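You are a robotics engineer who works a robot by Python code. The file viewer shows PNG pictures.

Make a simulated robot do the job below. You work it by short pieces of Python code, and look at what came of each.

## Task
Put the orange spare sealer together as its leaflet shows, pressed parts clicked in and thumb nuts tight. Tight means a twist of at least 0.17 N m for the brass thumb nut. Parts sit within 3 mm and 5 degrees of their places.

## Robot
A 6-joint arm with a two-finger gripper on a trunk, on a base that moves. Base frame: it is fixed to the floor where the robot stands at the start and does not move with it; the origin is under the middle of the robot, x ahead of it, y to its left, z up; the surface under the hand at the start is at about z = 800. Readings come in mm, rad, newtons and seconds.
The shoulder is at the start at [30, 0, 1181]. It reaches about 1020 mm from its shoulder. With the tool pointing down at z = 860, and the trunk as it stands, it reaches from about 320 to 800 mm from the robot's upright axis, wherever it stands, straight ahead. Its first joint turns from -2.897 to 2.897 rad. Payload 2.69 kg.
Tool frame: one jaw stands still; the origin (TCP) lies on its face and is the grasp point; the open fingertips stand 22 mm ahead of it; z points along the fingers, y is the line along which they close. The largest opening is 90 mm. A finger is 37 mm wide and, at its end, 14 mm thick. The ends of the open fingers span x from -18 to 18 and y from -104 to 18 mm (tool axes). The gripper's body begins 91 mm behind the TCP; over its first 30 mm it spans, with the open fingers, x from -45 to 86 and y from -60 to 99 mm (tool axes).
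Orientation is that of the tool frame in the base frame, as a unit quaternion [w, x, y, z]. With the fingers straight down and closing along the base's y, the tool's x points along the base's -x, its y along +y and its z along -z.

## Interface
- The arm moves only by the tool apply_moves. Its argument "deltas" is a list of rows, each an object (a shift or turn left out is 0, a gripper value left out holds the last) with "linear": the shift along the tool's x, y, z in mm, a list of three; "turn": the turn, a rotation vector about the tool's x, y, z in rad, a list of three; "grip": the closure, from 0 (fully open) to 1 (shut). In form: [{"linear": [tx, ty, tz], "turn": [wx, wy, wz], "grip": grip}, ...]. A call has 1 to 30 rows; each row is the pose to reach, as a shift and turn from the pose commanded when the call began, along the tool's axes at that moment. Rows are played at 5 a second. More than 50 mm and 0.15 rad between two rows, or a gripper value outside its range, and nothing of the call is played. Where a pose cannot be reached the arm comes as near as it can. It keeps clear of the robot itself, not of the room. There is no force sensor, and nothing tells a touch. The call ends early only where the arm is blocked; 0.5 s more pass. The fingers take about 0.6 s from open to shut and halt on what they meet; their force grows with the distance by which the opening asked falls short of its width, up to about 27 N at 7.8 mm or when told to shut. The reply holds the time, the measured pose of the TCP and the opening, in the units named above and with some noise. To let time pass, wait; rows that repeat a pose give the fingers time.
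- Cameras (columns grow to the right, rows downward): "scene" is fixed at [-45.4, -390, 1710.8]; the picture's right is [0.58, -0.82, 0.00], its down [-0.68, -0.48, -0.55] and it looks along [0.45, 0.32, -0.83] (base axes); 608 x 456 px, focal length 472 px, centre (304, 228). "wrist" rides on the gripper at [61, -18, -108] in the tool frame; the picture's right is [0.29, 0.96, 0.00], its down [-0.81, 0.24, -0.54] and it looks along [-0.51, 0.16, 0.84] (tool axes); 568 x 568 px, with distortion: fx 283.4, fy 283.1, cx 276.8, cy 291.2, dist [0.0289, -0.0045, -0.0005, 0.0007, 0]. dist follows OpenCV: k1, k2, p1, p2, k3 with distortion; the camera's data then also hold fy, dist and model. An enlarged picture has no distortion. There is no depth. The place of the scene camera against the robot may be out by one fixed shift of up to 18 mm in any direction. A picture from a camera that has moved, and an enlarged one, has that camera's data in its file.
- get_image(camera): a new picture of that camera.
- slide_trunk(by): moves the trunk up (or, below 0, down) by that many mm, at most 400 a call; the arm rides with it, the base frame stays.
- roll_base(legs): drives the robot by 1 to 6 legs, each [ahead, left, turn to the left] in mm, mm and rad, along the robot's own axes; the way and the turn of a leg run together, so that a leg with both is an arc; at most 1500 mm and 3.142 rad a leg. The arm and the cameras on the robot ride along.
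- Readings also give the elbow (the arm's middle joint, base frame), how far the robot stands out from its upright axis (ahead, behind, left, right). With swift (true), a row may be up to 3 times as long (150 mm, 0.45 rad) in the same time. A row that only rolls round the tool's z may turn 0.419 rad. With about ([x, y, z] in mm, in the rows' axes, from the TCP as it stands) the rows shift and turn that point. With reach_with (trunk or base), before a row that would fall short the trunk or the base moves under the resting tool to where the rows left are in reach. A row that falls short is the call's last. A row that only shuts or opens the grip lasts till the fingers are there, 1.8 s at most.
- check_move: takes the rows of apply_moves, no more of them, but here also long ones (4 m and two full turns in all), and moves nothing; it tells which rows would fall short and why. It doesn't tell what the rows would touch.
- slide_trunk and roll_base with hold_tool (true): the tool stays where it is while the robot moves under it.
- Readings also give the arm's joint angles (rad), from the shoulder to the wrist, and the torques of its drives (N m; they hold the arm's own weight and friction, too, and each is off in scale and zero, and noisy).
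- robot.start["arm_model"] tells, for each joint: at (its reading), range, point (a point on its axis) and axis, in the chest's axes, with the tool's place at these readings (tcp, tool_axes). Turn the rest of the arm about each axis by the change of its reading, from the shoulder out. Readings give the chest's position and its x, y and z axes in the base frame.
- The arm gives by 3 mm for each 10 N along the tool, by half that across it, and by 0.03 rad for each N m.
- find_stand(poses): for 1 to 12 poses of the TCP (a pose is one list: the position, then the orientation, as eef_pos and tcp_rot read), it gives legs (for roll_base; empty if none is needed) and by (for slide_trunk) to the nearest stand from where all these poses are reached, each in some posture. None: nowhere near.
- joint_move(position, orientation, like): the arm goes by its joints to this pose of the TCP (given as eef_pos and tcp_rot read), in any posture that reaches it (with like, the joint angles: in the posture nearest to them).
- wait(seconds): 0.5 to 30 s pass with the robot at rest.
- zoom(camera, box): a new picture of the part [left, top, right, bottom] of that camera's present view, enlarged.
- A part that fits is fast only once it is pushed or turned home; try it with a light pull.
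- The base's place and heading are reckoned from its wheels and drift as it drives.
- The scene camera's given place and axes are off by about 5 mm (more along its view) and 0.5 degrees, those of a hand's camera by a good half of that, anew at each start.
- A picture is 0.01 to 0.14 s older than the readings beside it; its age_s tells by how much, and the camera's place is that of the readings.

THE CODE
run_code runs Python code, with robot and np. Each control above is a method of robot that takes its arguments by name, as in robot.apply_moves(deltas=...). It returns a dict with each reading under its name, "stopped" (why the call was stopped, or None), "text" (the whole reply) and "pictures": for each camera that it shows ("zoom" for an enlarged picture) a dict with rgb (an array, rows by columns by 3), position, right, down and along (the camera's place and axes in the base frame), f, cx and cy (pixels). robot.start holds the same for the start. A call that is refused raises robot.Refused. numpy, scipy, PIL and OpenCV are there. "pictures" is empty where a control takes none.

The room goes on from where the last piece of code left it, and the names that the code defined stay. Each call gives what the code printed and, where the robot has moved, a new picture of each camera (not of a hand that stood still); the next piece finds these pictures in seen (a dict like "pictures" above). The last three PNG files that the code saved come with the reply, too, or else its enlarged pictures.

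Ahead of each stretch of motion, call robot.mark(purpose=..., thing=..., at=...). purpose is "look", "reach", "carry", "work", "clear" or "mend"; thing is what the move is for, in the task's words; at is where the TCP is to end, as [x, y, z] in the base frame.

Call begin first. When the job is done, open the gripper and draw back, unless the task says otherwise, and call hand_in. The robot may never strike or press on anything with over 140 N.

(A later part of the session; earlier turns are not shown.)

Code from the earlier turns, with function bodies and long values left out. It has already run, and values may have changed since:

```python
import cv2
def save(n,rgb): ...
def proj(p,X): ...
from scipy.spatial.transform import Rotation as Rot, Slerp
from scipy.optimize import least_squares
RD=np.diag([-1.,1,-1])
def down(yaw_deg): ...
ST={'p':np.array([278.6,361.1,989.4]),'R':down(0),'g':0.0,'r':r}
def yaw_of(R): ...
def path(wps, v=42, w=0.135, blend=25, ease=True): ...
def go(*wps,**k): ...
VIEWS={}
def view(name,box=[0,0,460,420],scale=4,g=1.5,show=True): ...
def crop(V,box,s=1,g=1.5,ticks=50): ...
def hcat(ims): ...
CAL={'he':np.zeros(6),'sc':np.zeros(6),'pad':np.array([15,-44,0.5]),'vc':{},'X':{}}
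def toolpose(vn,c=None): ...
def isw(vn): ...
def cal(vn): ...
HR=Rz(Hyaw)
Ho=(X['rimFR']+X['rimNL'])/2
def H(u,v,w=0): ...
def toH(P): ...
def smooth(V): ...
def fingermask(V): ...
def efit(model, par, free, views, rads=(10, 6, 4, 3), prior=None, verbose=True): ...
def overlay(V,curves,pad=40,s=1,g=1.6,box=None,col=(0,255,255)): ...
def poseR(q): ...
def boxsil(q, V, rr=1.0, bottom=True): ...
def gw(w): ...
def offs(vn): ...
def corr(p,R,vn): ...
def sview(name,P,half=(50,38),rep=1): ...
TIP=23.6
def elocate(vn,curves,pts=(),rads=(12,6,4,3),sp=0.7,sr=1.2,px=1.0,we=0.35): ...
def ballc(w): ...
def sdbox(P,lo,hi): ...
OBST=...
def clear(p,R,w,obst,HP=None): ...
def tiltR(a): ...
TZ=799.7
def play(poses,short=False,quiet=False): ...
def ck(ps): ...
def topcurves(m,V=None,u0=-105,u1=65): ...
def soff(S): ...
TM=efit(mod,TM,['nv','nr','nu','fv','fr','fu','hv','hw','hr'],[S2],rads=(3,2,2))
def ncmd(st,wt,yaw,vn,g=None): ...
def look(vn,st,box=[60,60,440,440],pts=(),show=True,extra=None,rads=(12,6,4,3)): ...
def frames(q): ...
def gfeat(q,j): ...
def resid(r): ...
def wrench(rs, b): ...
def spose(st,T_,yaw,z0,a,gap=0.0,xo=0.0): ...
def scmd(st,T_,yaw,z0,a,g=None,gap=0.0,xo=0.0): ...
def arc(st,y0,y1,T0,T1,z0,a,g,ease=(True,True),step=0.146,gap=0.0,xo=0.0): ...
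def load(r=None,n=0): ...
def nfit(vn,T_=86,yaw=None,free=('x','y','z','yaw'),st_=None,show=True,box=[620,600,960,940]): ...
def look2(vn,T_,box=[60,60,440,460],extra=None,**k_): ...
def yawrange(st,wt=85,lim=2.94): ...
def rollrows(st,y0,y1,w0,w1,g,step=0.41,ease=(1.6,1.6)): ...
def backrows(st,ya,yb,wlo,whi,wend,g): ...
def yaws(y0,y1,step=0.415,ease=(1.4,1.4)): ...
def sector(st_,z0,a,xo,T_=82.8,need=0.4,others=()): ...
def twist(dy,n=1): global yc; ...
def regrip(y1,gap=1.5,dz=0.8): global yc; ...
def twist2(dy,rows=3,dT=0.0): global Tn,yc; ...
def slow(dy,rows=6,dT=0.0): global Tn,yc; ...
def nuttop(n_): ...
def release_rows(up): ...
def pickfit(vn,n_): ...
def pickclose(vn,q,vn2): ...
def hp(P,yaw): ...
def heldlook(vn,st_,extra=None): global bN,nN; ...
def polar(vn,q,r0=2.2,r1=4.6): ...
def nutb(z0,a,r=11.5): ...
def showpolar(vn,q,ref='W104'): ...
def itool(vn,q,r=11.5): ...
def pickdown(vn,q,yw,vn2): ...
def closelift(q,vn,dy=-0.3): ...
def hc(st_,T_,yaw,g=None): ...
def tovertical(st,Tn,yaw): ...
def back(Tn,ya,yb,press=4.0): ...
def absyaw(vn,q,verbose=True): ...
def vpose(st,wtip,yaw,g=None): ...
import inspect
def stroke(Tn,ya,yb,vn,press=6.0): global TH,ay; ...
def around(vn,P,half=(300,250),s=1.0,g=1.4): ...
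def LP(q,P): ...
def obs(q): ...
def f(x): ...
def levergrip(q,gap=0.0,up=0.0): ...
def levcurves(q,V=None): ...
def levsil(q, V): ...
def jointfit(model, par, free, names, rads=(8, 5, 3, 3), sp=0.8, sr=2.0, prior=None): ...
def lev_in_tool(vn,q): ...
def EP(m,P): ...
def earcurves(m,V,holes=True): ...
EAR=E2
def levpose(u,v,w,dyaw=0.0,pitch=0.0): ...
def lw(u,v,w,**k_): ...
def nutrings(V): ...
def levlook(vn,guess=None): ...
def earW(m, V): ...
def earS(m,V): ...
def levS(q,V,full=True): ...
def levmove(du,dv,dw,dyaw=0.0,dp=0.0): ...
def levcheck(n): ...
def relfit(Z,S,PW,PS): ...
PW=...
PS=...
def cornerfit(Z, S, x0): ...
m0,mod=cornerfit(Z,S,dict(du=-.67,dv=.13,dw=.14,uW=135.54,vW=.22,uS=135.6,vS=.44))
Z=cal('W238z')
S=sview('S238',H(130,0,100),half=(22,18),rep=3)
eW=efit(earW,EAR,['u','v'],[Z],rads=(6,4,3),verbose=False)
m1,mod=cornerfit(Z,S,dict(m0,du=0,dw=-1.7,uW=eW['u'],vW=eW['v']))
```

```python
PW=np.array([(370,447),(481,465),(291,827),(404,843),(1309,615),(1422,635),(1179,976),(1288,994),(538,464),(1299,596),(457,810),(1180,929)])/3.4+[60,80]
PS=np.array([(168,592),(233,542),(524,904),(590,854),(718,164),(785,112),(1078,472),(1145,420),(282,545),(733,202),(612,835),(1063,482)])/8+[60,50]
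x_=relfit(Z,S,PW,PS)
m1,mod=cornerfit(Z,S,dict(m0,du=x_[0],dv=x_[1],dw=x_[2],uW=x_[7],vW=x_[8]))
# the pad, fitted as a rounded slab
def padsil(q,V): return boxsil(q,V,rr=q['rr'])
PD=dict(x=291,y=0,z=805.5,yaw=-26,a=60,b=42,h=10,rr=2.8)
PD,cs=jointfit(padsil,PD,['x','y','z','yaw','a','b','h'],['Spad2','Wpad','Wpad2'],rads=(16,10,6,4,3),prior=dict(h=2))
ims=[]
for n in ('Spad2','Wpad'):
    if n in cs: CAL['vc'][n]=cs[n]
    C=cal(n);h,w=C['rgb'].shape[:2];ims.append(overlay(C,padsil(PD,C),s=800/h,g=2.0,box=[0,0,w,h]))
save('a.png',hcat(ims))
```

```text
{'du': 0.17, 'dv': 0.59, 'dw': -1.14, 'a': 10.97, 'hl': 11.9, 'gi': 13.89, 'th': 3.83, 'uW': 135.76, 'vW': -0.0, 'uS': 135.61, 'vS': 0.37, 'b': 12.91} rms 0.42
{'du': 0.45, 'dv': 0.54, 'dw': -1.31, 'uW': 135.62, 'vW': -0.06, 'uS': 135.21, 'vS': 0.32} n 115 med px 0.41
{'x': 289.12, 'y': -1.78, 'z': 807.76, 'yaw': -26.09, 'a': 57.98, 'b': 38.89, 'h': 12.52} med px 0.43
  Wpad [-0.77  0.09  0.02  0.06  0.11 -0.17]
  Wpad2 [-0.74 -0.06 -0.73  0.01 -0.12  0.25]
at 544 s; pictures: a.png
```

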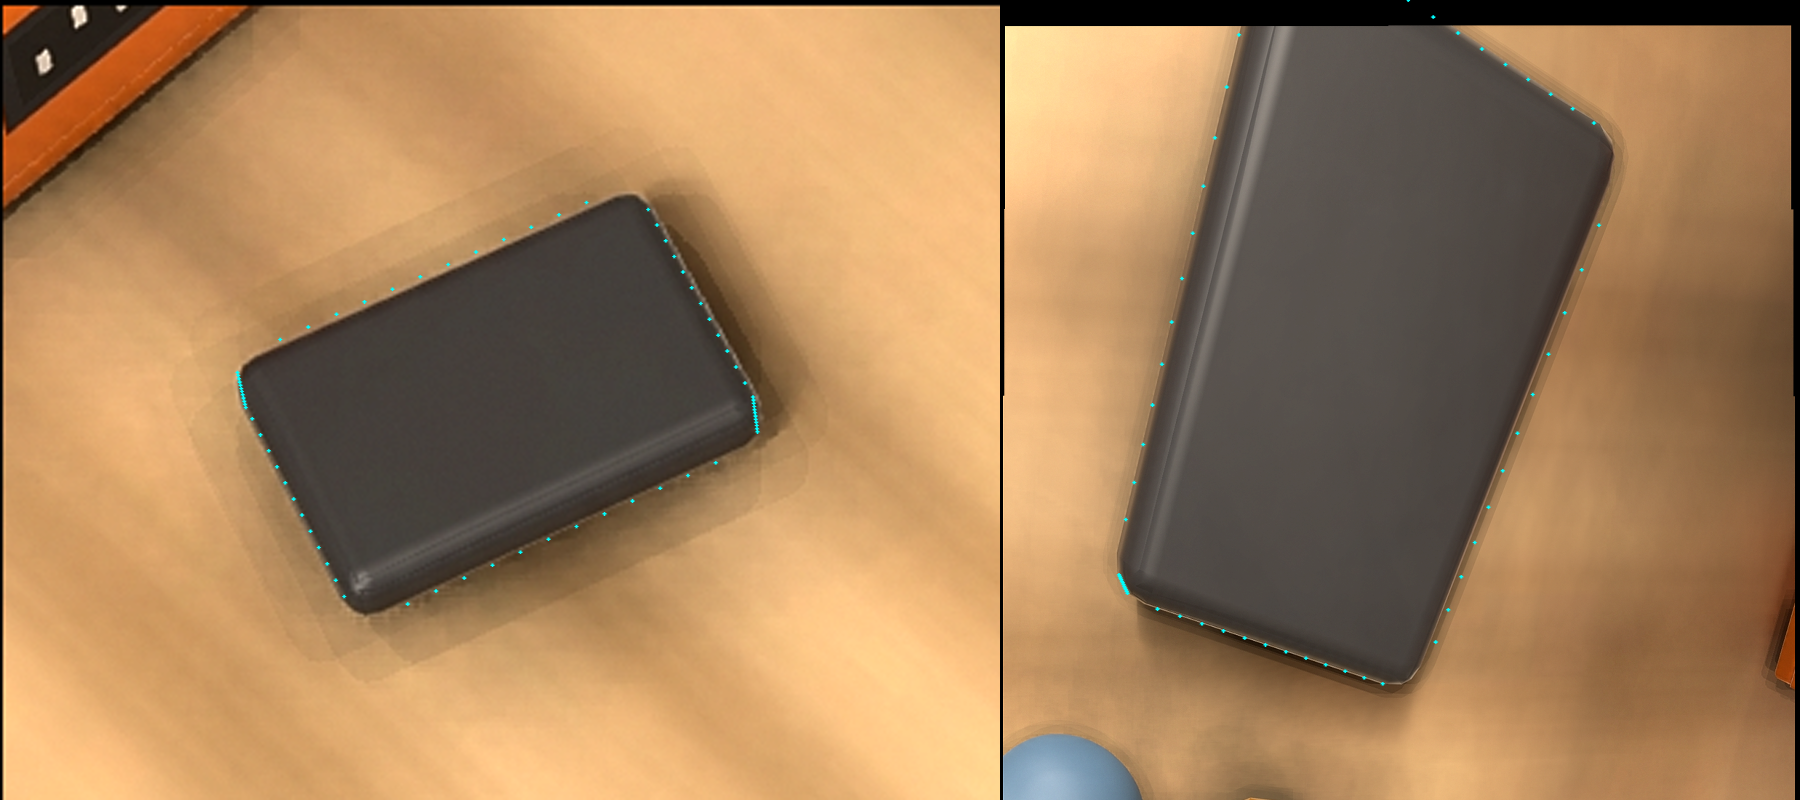

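```python
PD0=dict(PD,b=36.0,h=11,z=808.5,a=58,rr=3.0)
PD,cs=jointfit(padsil,PD0,['x','y','z','yaw','a','b','h','rr'],['Spad2','Wpad','Wpad2'],rads=(7,5,4,3),prior=dict(h=2,rr=0.7))
ims=[]
for n in ('Spad2','Wpad'):
    if n in cs: CAL['vc'][n]=cs[n]
    C=cal(n);h,w=C['rgb'].shape[:2];ims.append(overlay(C,padsil(PD,C),s=800/h,g=2.0,box=[0,0,w,h]))
save('a.png',hcat(ims))
# side views of the pad in stored pictures
c_=np.array([PD['x'],PD['y'],808.]);cand=[]
for vn in VIEWS:
    if vn[0]=='W' and 'cmd' in VIEWS[vn]:
        C=cal(vn);d_=c_-C['position'];uv=proj(C,c_[None])[0];h,w=C['rgb'].shape[:2]
        if d_@C['along']>0 and 50<uv[0]<w-50 and 50<uv[1]<h-50 and fingermask(VIEWS[vn])[int(uv[1]),int(uv[0])]==0:
            cand.append((round(float(np.degrees(np.arcsin(-d_[2]/np.linalg.norm(d_))))),round(float(np.linalg.norm(d_))),vn))
print(sorted(cand)[:25])
```

```text
{'x': 289.98, 'y': -1.15, 'z': 804.98, 'yaw': -26.15, 'a': 58.6, 'b': 35.42, 'h': 13.71, 'rr': 1.59} med px 0.39
  Wpad [0.46 1.31 0.59 0.25 0.06 0.17]
  Wpad2 [ 0.12  0.4   0.14  0.02  0.08 -0.36]
[(25, 431, 'W90'), (26, 434, 'W89'), (26, 435, 'W89b'), (29, 431, 'W225'), (29, 431, 'W226'), (29, 431, 'W227'), (29, 431, 'W228'), (29, 432, 'W212'), (29, 432, 'W214'), (29, 433, 'W211'), (29, 433, 'W213'), (31, 352, 'W50'), (31, 352, 'W51'), (31, 353, 'W52'), (32, 357, 'W49'), (34, 334, 'W113'), (34, 336, 'W114'), (34, 365, 'W238'), (34, 365, 'W238z'), (34, 366, 'W237'), (34, 366, 'W237z'), (35, 326, 'W117'), (35, 327, 'W118'), (35, 330, 'W112'), (35, 331, 'W119')]
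at 544 s; pictures: a.png
```

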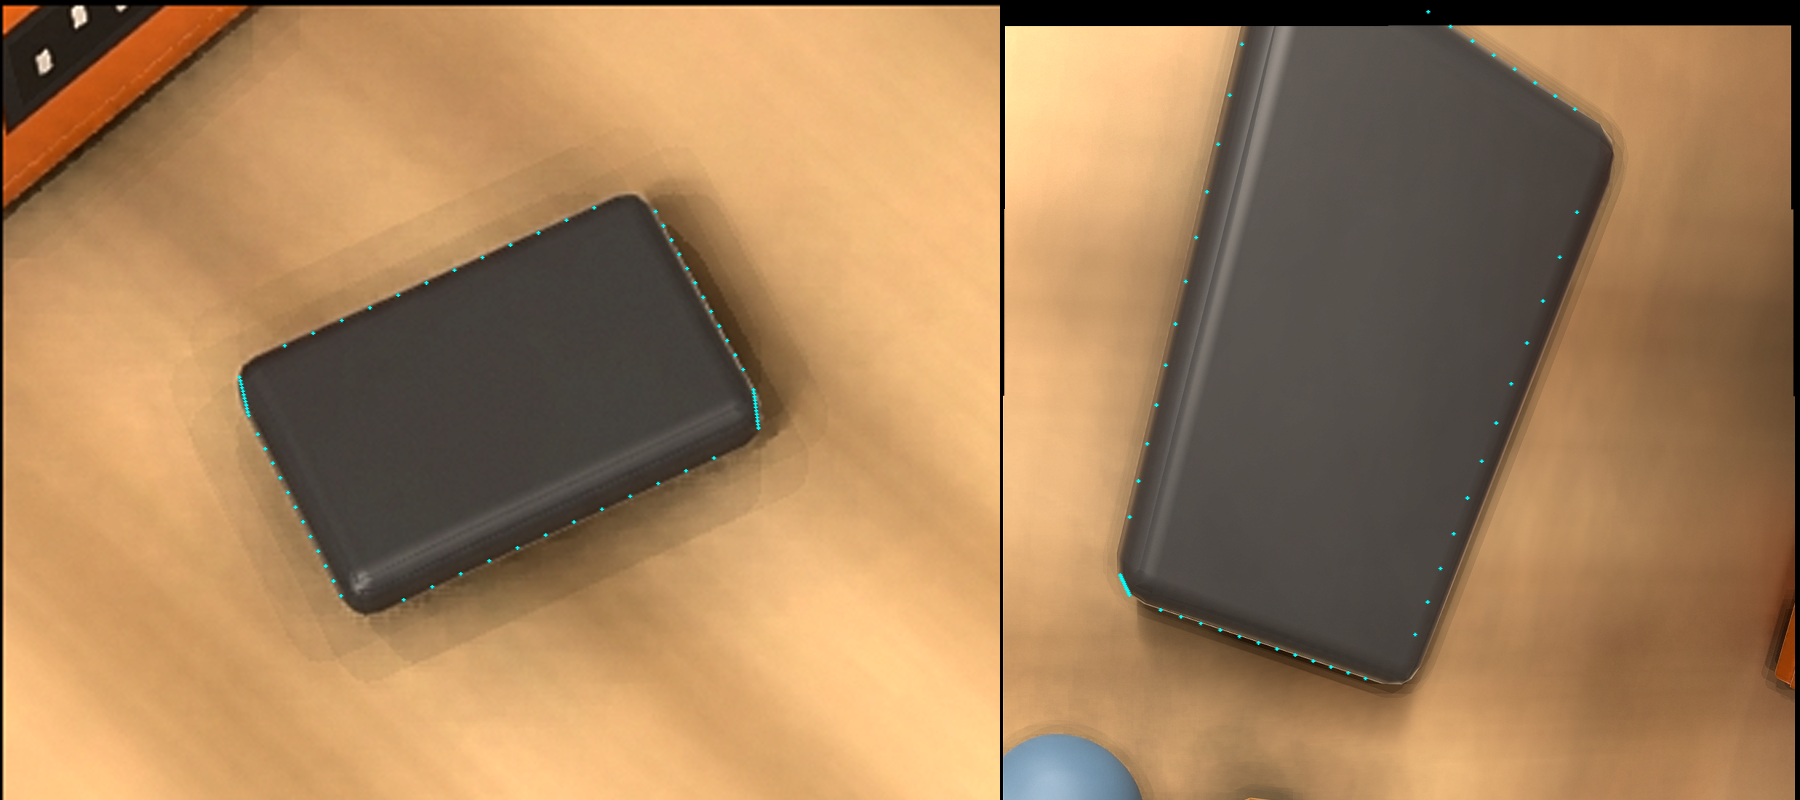

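```python
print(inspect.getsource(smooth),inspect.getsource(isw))
def chroma(vn):
    V={k_:v_ for k_,v_ in VIEWS[vn].items() if k_ not in('sm','_sm','smooth')};im=cv2.GaussianBlur(V['rgb'].astype(np.float32),(0,0),0.8)
    c=(im[...,0]-im[...,2])/(im[...,0]+im[...,2]+6);return V,c
ims=[]
for n in ('Spad2','Wpad'):
    V,c=chroma(n);h,w=c.shape;ims.append(cv2.resize(np.repeat(np.clip(c*600,0,255).astype(np.uint8)[...,None],3,2),None,fx=700/h,fy=700/h))
save('a.png',hcat(ims))
names=[c[2] for c in sorted(cand,key=lambda c:c[1]) if c[0]<50][:14];print([c for c in cand if c[2] in names])
save('b.png',hcat([around(n,c_,(150,150),2,2.2) for n in names[:3]]))
save('c.png',hcat([around(n,c_,(150,150),2,2.2) for n in names[3:6]]))
```

```text
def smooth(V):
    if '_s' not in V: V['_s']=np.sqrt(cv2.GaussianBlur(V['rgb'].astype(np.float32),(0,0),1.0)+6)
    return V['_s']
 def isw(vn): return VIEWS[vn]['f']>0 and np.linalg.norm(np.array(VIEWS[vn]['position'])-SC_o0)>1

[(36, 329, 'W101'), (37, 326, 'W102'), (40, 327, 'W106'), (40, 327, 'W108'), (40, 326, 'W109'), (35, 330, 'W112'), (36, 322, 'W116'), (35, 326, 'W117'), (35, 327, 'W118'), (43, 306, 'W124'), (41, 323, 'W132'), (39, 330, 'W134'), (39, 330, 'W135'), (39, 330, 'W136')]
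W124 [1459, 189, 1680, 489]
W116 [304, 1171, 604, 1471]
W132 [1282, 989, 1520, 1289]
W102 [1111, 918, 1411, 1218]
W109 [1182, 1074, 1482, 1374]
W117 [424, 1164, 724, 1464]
at 544 s; pictures: a.png, b.png, c.png
```

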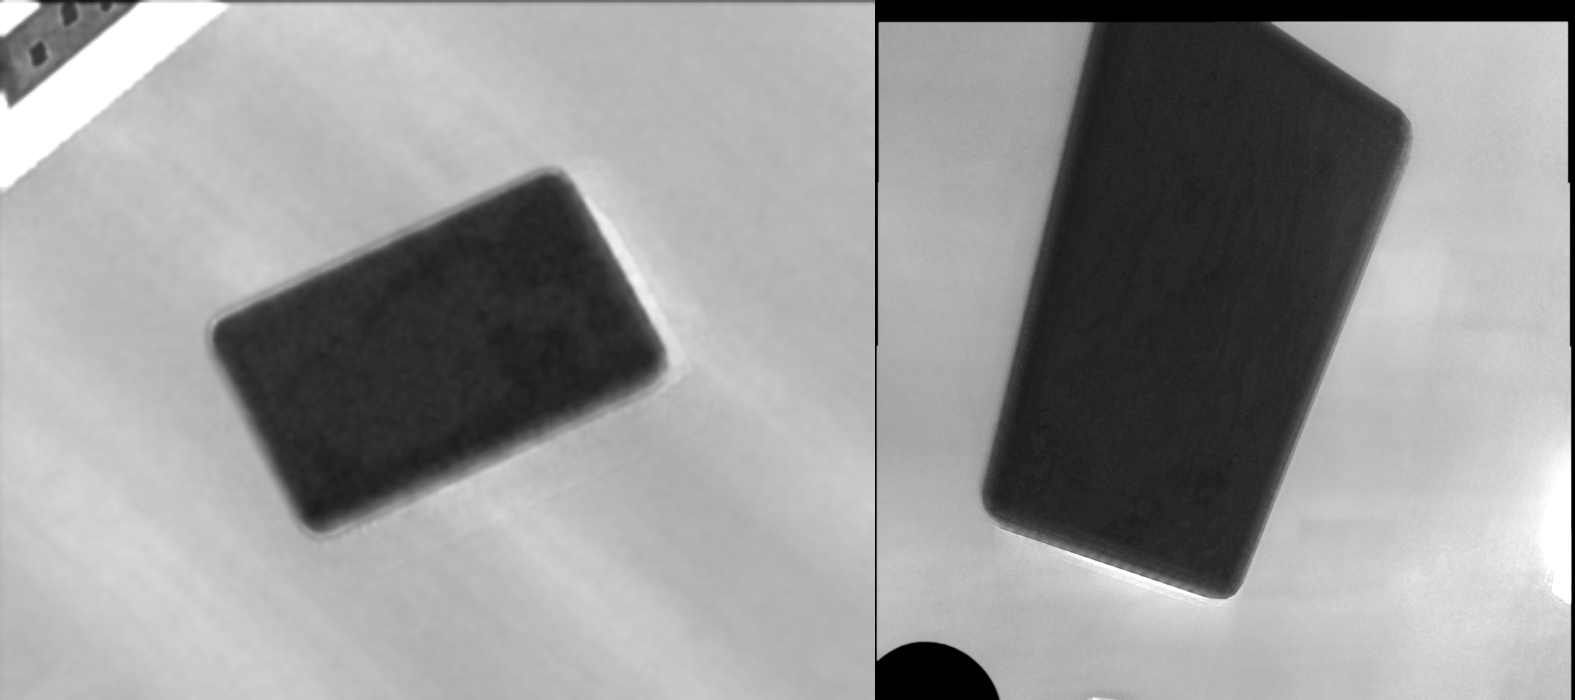

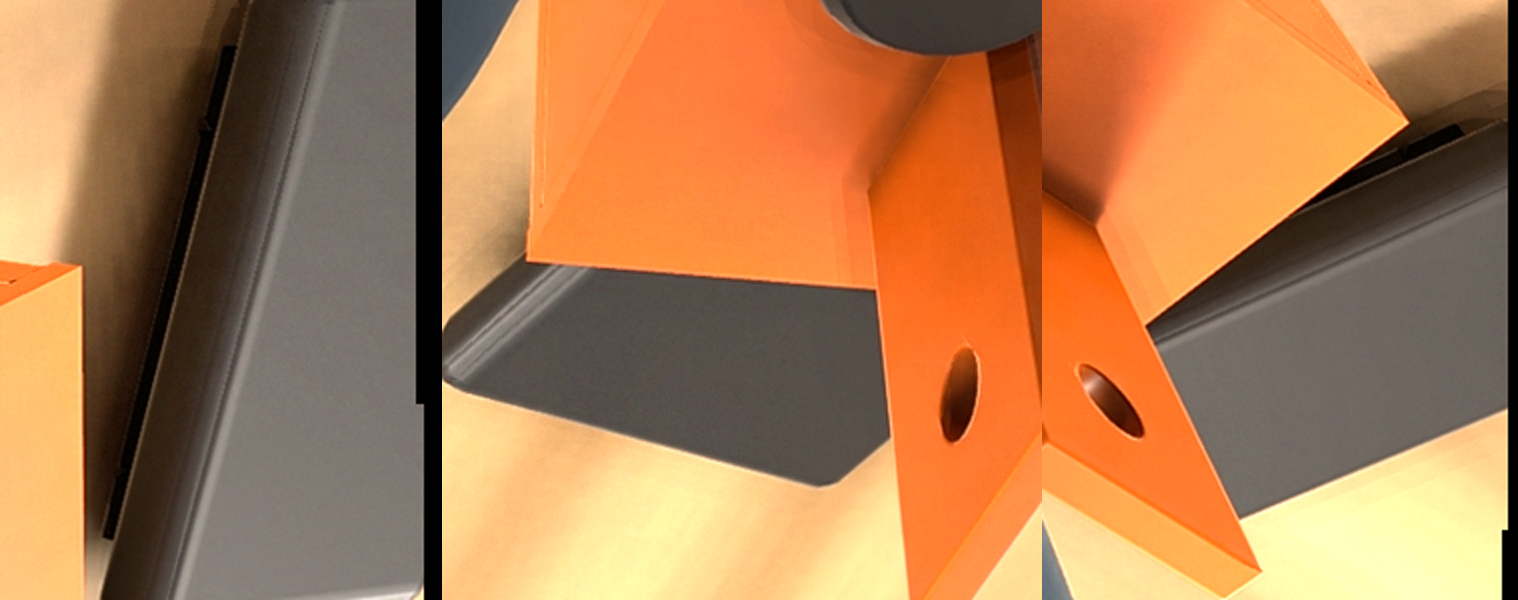

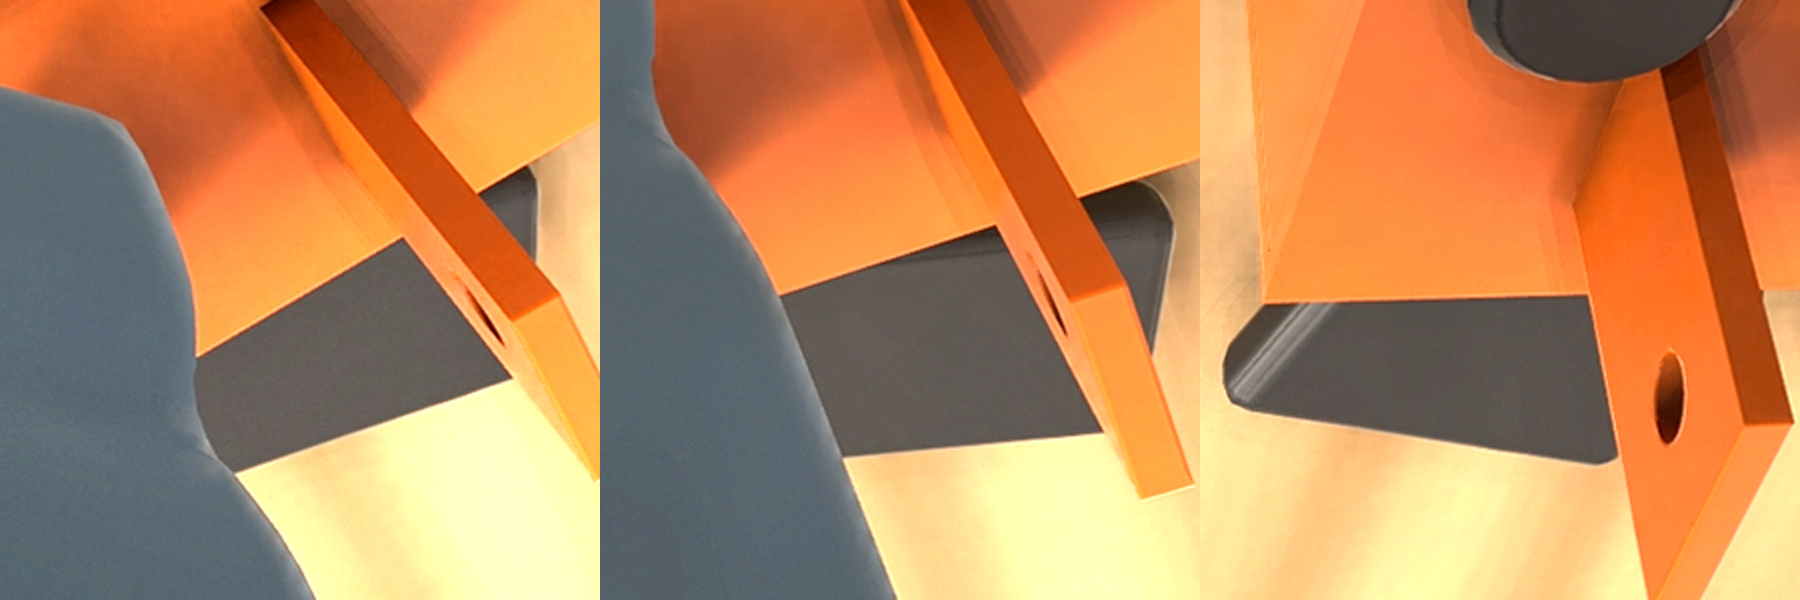

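```python
def padview(vn):
    n=vn+'#';V={k_:v_ for k_,v_ in VIEWS[vn].items() if k_!='_s'};im=cv2.GaussianBlur(V['rgb'].astype(np.float32),(0,0),0.7)
    rb=im[...,0]-im[...,2];ref=np.percentile(rb,70)
    V['_s']=np.repeat((4*np.clip(rb/(0.45*ref),0.3,1.2))[...,None],3,2).astype(np.float32);VIEWS[n]=V
    if vn in CAL['vc']: CAL['vc'][n]=CAL['vc'][vn]
    return n
def padsil(q,V): return boxsil(q,V,rr=q['rr'])
PD0=dict(x=289.8,y=-1.2,z=806,yaw=-26.1,a=58.5,b=37,h=12,rr=3.0)
CAL['vc']['Wpad']=np.zeros(6);CAL['vc']['Wpad2']=np.zeros(6)
names=[padview(n) for n in ('Spad2','Wpad','Wpad2')]
PD,cs=jointfit(padsil,PD0,['x','y','z','yaw','a','b','h'],names,rads=(12,8,5,4,3),prior=dict(h=2))
ims=[]
for n in names[:2]:
    if n in cs: CAL['vc'][n]=cs[n]
    C=cal(n);h,w=C['rgb'].shape[:2];ims.append(overlay(C,padsil(PD,C),s=800/h,g=2.0,box=[0,0,w,h]))
save('a.png',hcat(ims))
ims=[]
for n in ('W124','W117','W109'):
    C=cal(n);c2=proj(C,c_[None])[0].astype(int);h,w=C['rgb'].shape[:2]
    sk=dict(PD,z=TZ,h=PD['z']-TZ,a=44,b=24)
    ims.append(overlay(C,padsil(PD,C)+(boxsil(sk,C,rr=0.05) if n=='W124' else []),s=1.7,g=2.2,box=[max(0,c2[0]-180),max(0,c2[1]-220),min(w,c2[0]+180),min(h,c2[1]+220)]))
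save('b.png',hcat(ims))
```

```text
{'x': 289.65, 'y': -1.55, 'z': 807.57, 'yaw': -26.18, 'a': 58.95, 'b': 38.67, 'h': 10.5} med px 0.30
  Wpad# [-0.13 -0.09  0.08  0.13  0.01  0.04]
  Wpad2# [-0.07 -0.02 -0.54  0.04 -0.13 -0.05]
at 544 s; pictures: a.png, b.png
```

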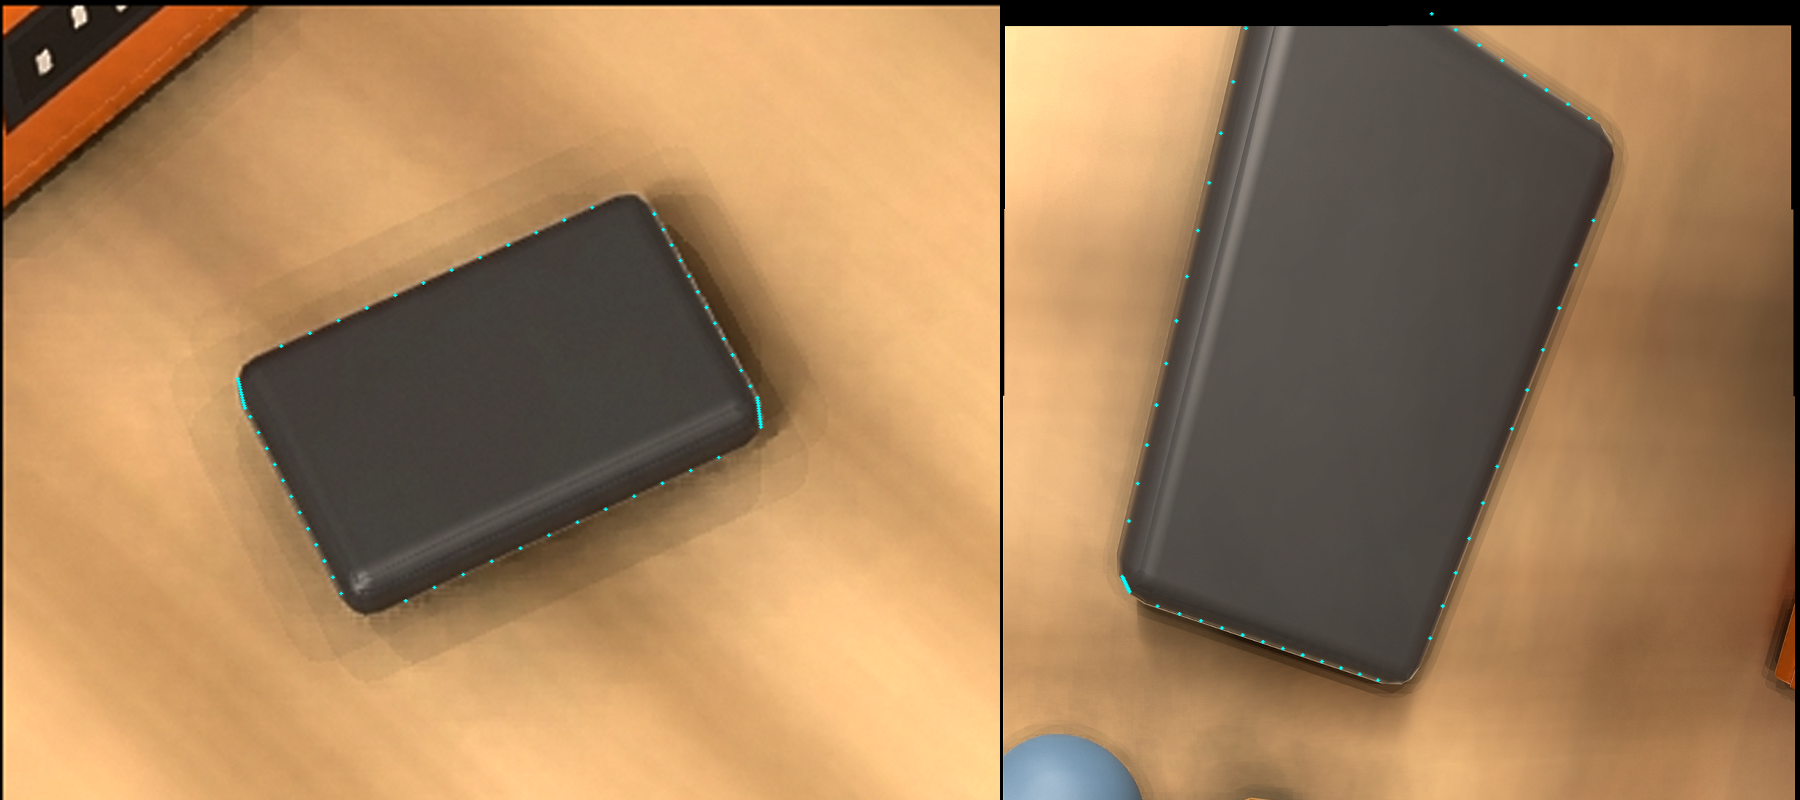

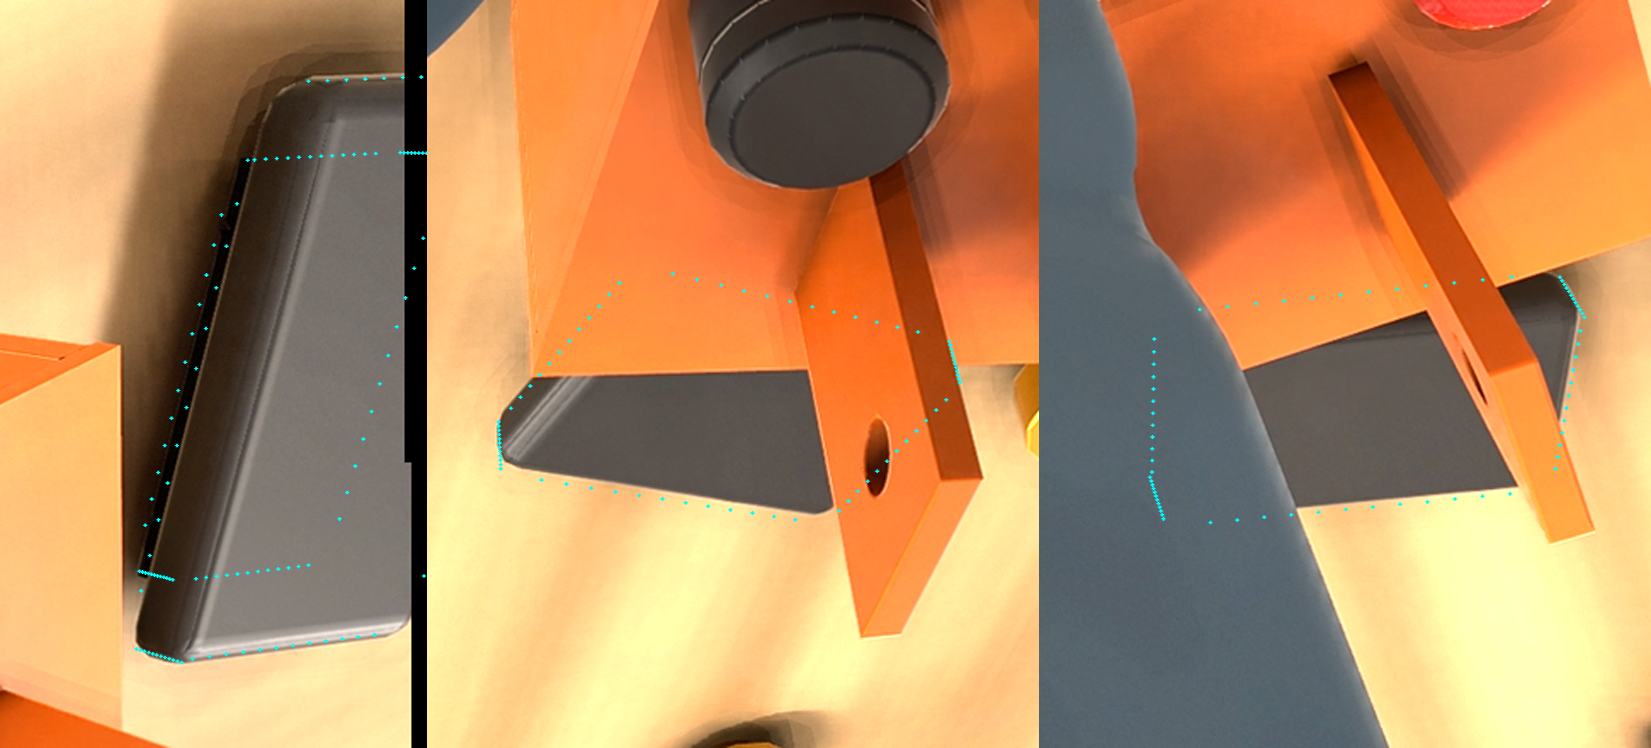

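```python
PD=dict(PD,x=290.0,y=-1.2,z=806.4,a=59.6,b=39.5,h=10.2)
OBST['lever']=lambda P:sdbox(P,[-148.8,-12.6,77.6],[146.5,13.6,101.8])
OBST['boss']=lambda P:sdbox(P,[-134.3,-5,101],[-104.3,5.5,107.6])
OBST['housing']=lambda P:sdbox(P,[-160,-46,0],[158,46,63.3])
PA=3.0;PZ=14.0   # lean, and tool z of the slab's mid height at the fixed pad
def padgrip(q,gap=0.0,up=0.0):
    R_=poseR(q)@RD@tiltR(PA);c=LP(q,[(0,q['b']/2,q['h']/2)])[0];return c+R_@[0,gap,-PZ-up],R_
PZ=12.6;pg,Rg=padgrip(PD);print(pg,yaw_of(Rg),'tip above table',(pg+Rg@[0,0,TIP])[2]-TZ,'ball centre z',(pg+Rg@[0,*ballc(39)])[2],'ball open',(pg+Rg@[0,*ballc(48)])[2])
pa=padgrip(PD,4,25)[0]
p0=ST['p'];R0=ST['R'];rows=[(p0,R0,gw(32))]
sv=dict(ST);ST['g']=gw(32)
ps1=[(p0+R0@[0,1.5,-3],R0,gw(33)),(p0+R0@[0,2.2,-14],R0,gw(34))]
ST['p']=ps1[-1][0]
ps2=path([(H(4,15,141),down(-94),gw(38)),(H(165,15,146),down(-50)@tiltR(2),gw(48)),(H(208,13,110),down(-30)@tiltR(PA),None),(pa,Rg,None)],v=40,blend=22)
ST.update(sv);ps=ps1+ps2
body=np.array([(x_,y_,-91) for x_ in np.linspace(-45,86,8) for y_ in np.linspace(-60,99,9)])
for p_,R_,g__ in ps+[(pg,Rg,gw(48))]:
    Q_=toH(p_+body@R_.T);print(toH(p_).round(0),'%.0f'%yaw_of(R_),'%.1f %s'%clear(toH(p_+[-1,-1,1]),HR.T@R_,90*(1-g__),OBST),'body %.0f'%min(f(Q_).min() for f in OBST.values()))
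ck(rows+ps)
```

```text
[298.421  15.933 824.083] -26.175403255492338 tip above table 0.8150751176997346 ball centre z 812.3335970948868 ball open 812.3833855859862
[ -7.  16. 105.] -98 1.6 lever body 90
[ -7.  17. 116.] -98 2.3 lever body 101
[ -2.  16. 129.] -96 4.2 lever body 113
[ 20.  15. 141.] -90 17.1 lever body 131
[ 48.  15. 142.] -82 18.0 lever body 131
[ 76.  15. 143.] -74 18.9 lever body 130
[105.  15. 144.] -67 19.1 earF body 131
[133.  15. 145.] -59 19.1 earF body 132
[159.  15. 144.] -51 18.4 earF body 131
[179.  14. 134.] -43 16.8 lever body 122
[196.  14. 120.] -36 27.7 lever body 110
[208.  13.  99.] -29 35.3 housing body 89
[211.  13.  63.] -27 32.0 housing body 54
[212.  13.  50.] -26 33.0 housing body 41
[214.  12.  25.] -26 32.4 housing body 16
15 every row is in reach
at 544 s; pictures: scene, wrist
```

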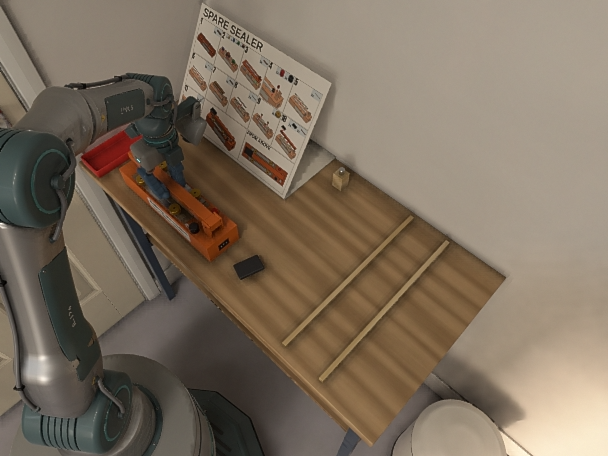

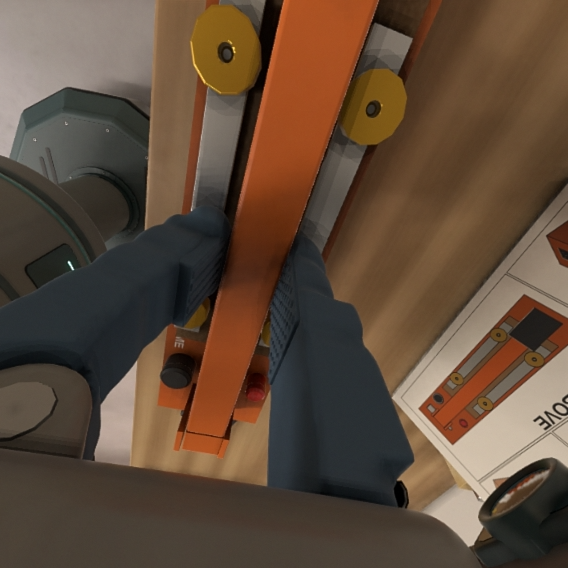

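```python
robot.mark(purpose='clear',thing='orange lever arm',at=ps1[-1][0].tolist())
play(rows,short=True)
view('W239',box=[60,0,440,500],scale=4,show=False);elocate('W239',topcurves(TM)[:8],(),sp=1.2,sr=2.5)
view('W239z',box=[150,395,270,485],scale=6,show=False);CAL['vc']['W239z']=CAL['vc']['W239'];Z=cal('W239z');S=sview('S239',H(130,0,100),half=(22,18),rep=3)
eW=efit(earW,EAR,['u','v'],[Z],rads=(6,4,3),verbose=False)
m2,mod=cornerfit(Z,S,dict(m1,du=0.2,dw=-1.3,uW=eW['u']+0.2,vW=eW['v']))
save('a.png',overlay(Z,mod(m2,Z),s=3.4,g=1.3,box=[60,80,560,420]));save('b.png',overlay(S,mod(m2,S),s=8,g=1.5,box=[60,50,230,200]))
```

```text
t 544.8 pos [328.6 234.5 901.8] err [-2.798 -0.752  0.27 ] rot err mrad [0. 3. 4.] yaw -97.95 open 32.6 stop None
view corr [ 0.42   0.469  0.066 -0.051 -0.217 -2.182] edges px [-1.0, 0.9, None, -0.0, -0.6, 0.0, 0.1, -1.7] pts []
{'du': 0.57, 'dv': 0.02, 'dw': -1.3, 'uW': 136.14, 'vW': -0.98, 'uS': 135.25, 'vS': 0.48} n 115 med px 0.34
at 545 s; pictures: scene, wrist, a.png, b.png
```

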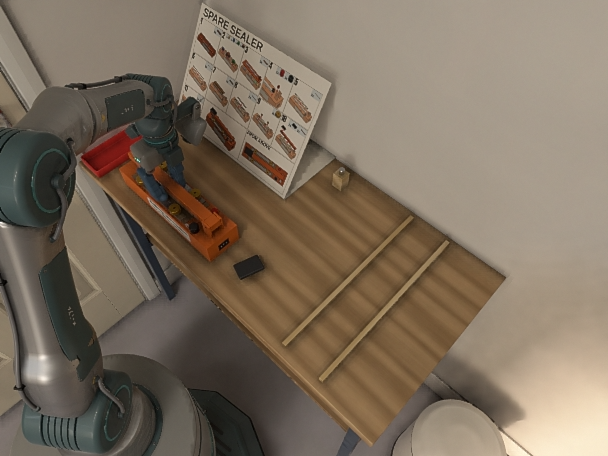

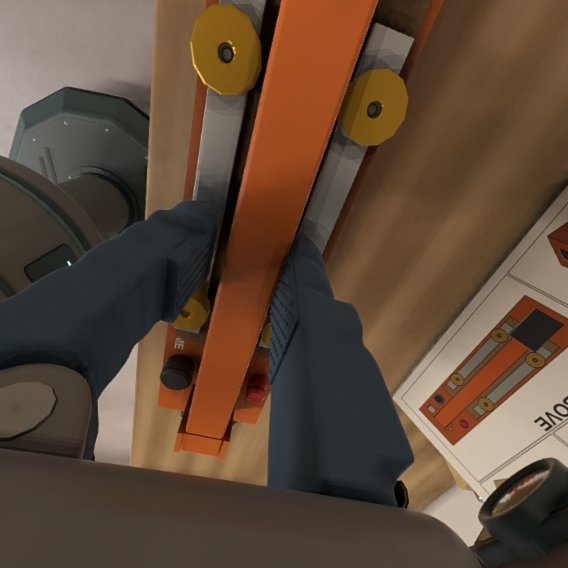

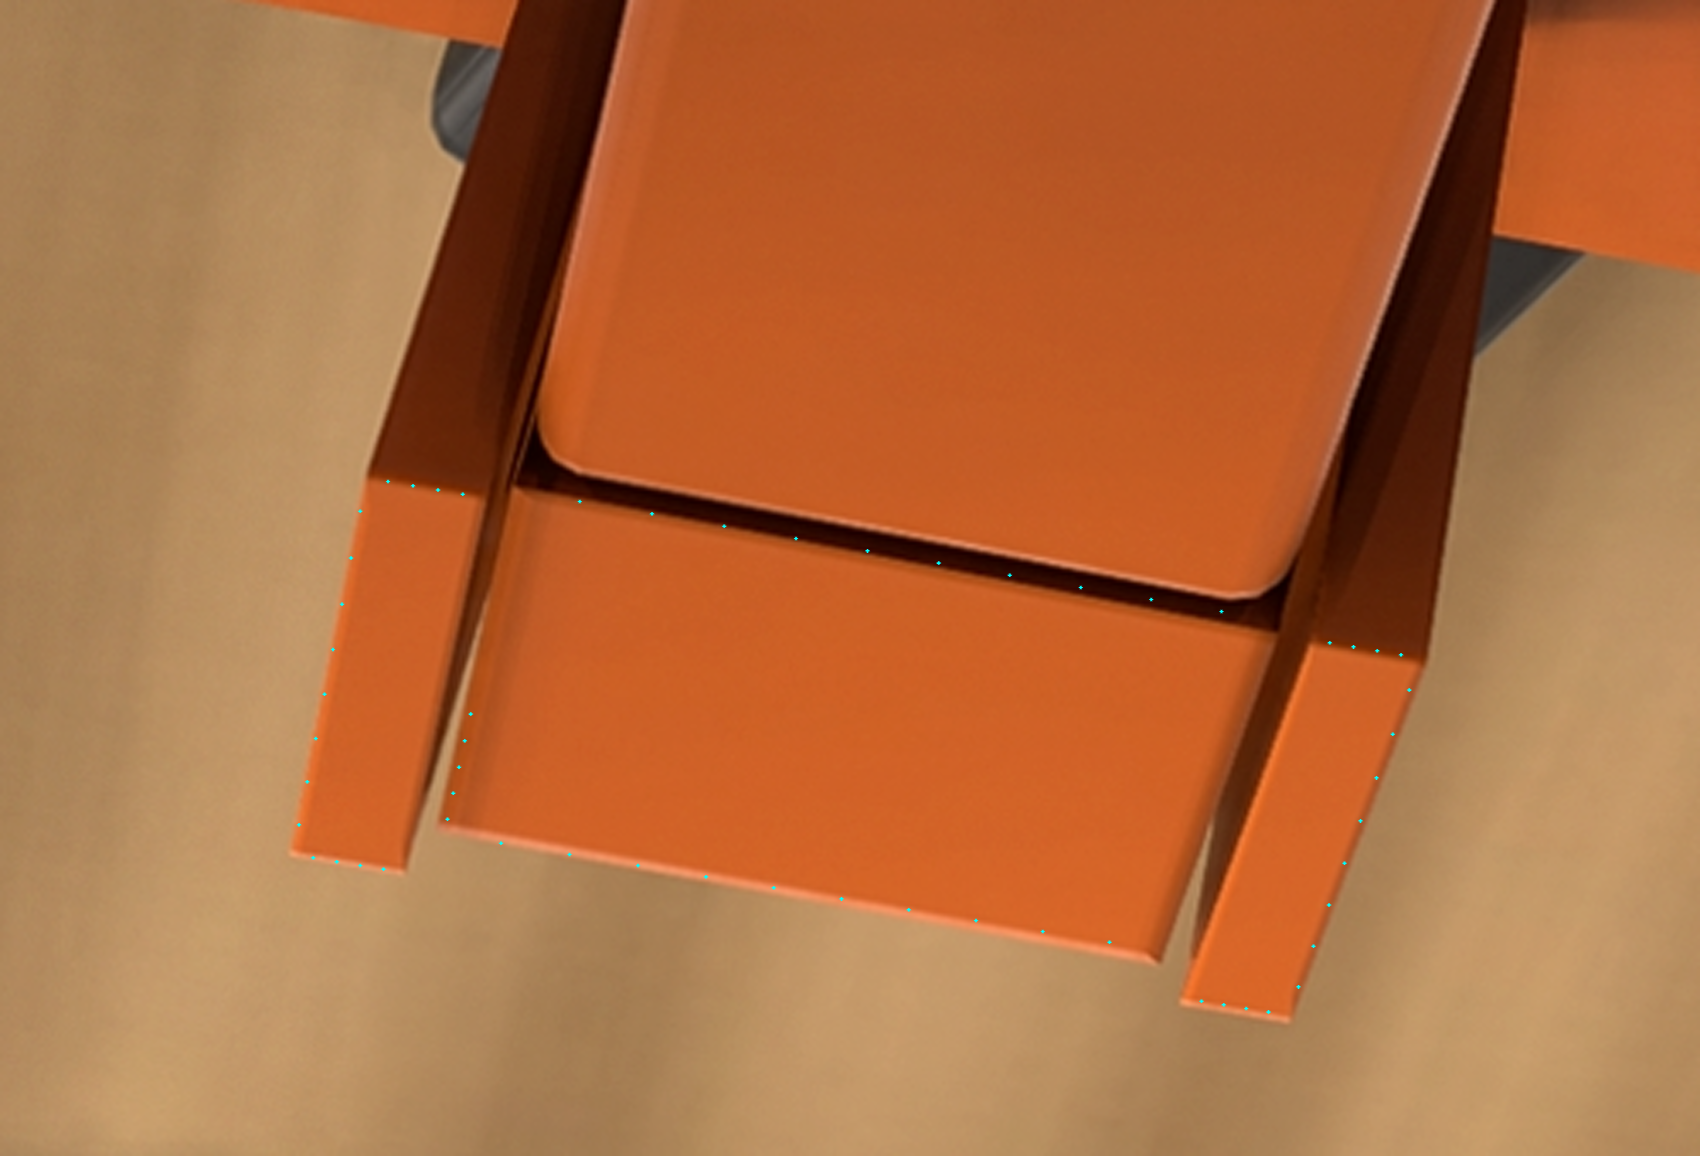

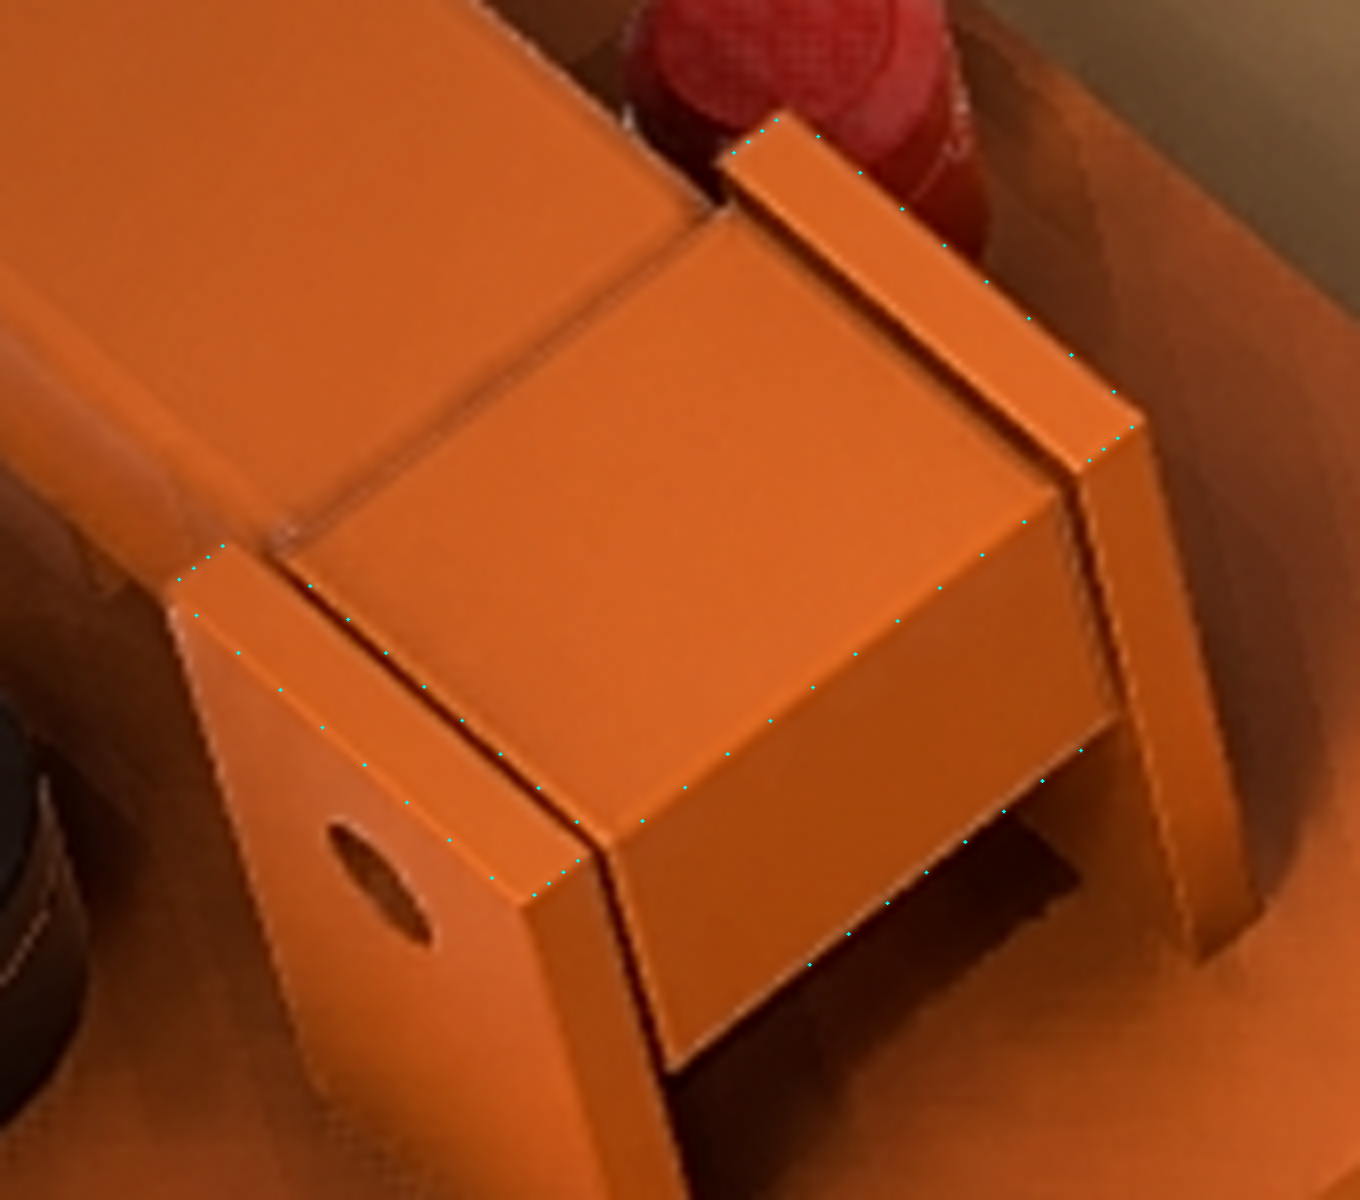

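```python
robot.mark(purpose='reach',thing='black handle pad',at=pg.tolist())
play(ps)
view('W240',box=[60,60,420,440],scale=4,show=False);n=padview('W240')
q,cs=jointfit(padsil,PD,['x','y','z','yaw','a','b','h'],[n,'Spad2#','Wpad#','Wpad2#'],rads=(14,8,5,4,3),prior=dict(h=1))
CAL['vc'][n]=CAL['vc']['W240']=cs[n];C=cal(n)
save('a.png',overlay(C,padsil(q,C),s=1.5,g=2.0))
```

```text
t 548.6 pos [298.6  17.4 848.3] err [-1.006 -0.943 -0.958] rot err mrad [ 1. -0. -1.] yaw -26.24 open 47.0 stop None
   q [-0.014, 0.192, 0.0, 2.192, 0.072, 0.733, 0.419] tau [0.45, -17.8, -1.35, -10.75, 0.0, -0.16, 0.18] chest [-138.5, 0.2, 940.6]
{'x': 289.6, 'y': -1.59, 'z': 807.85, 'yaw': -26.19, 'a': 58.97, 'b': 38.76, 'h': 10.15} med px 0.32
  W240# [ 0.94  0.16  0.04 -0.1  -0.15  0.52]
  Wpad# [-0.17 -0.15  0.1   0.16  0.01 -0.03]
  Wpad2# [-0.09 -0.12 -0.42  0.02 -0.13 -0.37]
at 549 s; pictures: scene, wrist, a.png
```

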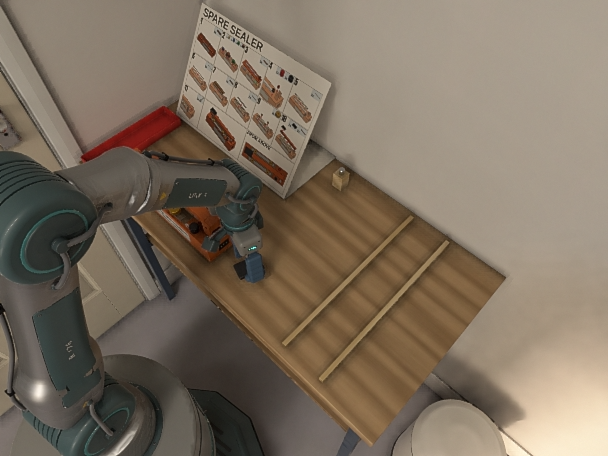

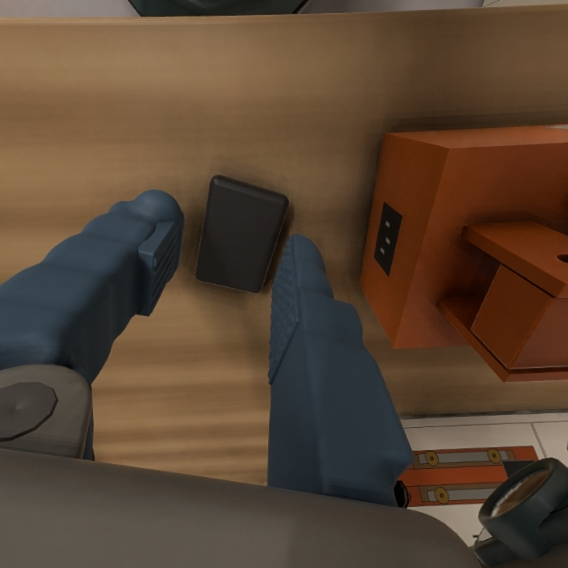

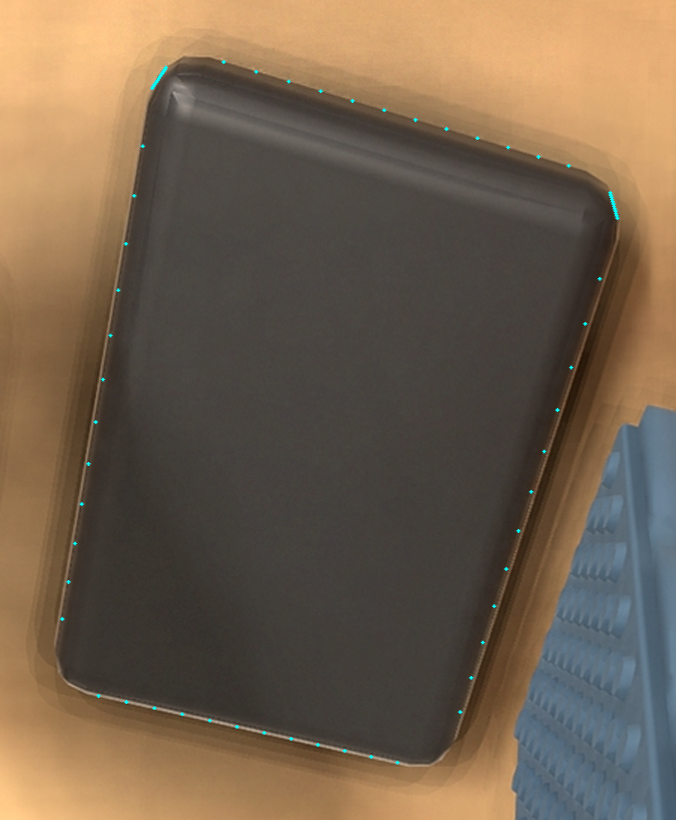

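```python
PDa=q;PD=dict(q,b=39.8,a=59.8,h=10,z=806.8,x=q['x']+0.3,y=q['y']+0.0)
PZ=12.3;pg,Rg=padgrip(PD,0.25);print('tip above table',(pg+Rg@[0,0,TIP])[2]-TZ,offs('W240')[0])
pc,Rc=corr(pg,Rg,'W240')
go((pc+Rc[:,1]*2.5-Rc[:,2]*8,Rc,gw(47)),(pc,Rc,gw(45)),v=10,blend=4);load()
def padfit(vn,q0,free=('x','y','z','yaw'),rads=(10,6,4,3)):
    n=padview(vn);C=cal(n);q=efit(padsil,q0,list(free),[C],rads=rads);p_,R_=toolpose(vn)
    b=R_.T@(LP(q,[(0,0,q['h']/2)])[0]-p_);Rb=R_.T@poseR(q);print('slab centre in tool',b.round(2),'pad side gap %.2f'%(-(b+Rb@[0,19.9,0])[1]),'turn deg',np.degrees(Rot.from_matrix(Rb@RD).as_rotvec()).round(2));return q,b,Rb,C
view('W241',box=[60,60,420,440],scale=4,show=False);q,b_,Rb,C=padfit('W241',PDa);print(offs('W241')[0])
save('a.png',overlay(C,padsil(q,C),s=1.5,g=2.0))
```

```text
tip above table 0.8285702463340385 [-0.225 -0.981 -0.523]
t 549.9 pos [298.7  16.7 823.7] err [-0.031 -0.197 -0.92 ] rot err mrad [9. 2. 6.] yaw -25.80 open 45.0 stop None
   q [-0.01, 0.234, 0.0, 2.215, 0.084, 0.672, 0.394] tau [1.51, -16.94, -1.47, -8.25, -0.1, -0.04, 0.05] chest [-138.6, 0.2, 940.6]
force (u,v,w) [-1.7  0.2  4.6] twist -0.019 J7 -0.033
{'x': 289.58, 'y': -1.91, 'z': 806.2, 'yaw': -26.34} n 64 med px 0.38
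slab centre in tool [  0.21 -21.51  11.97] pad side gap 1.64 turn deg [ 3.26 -0.19  0.59]
[ 0.105 -0.195 -0.17 ]
at 550 s; pictures: scene, wrist, a.png
```

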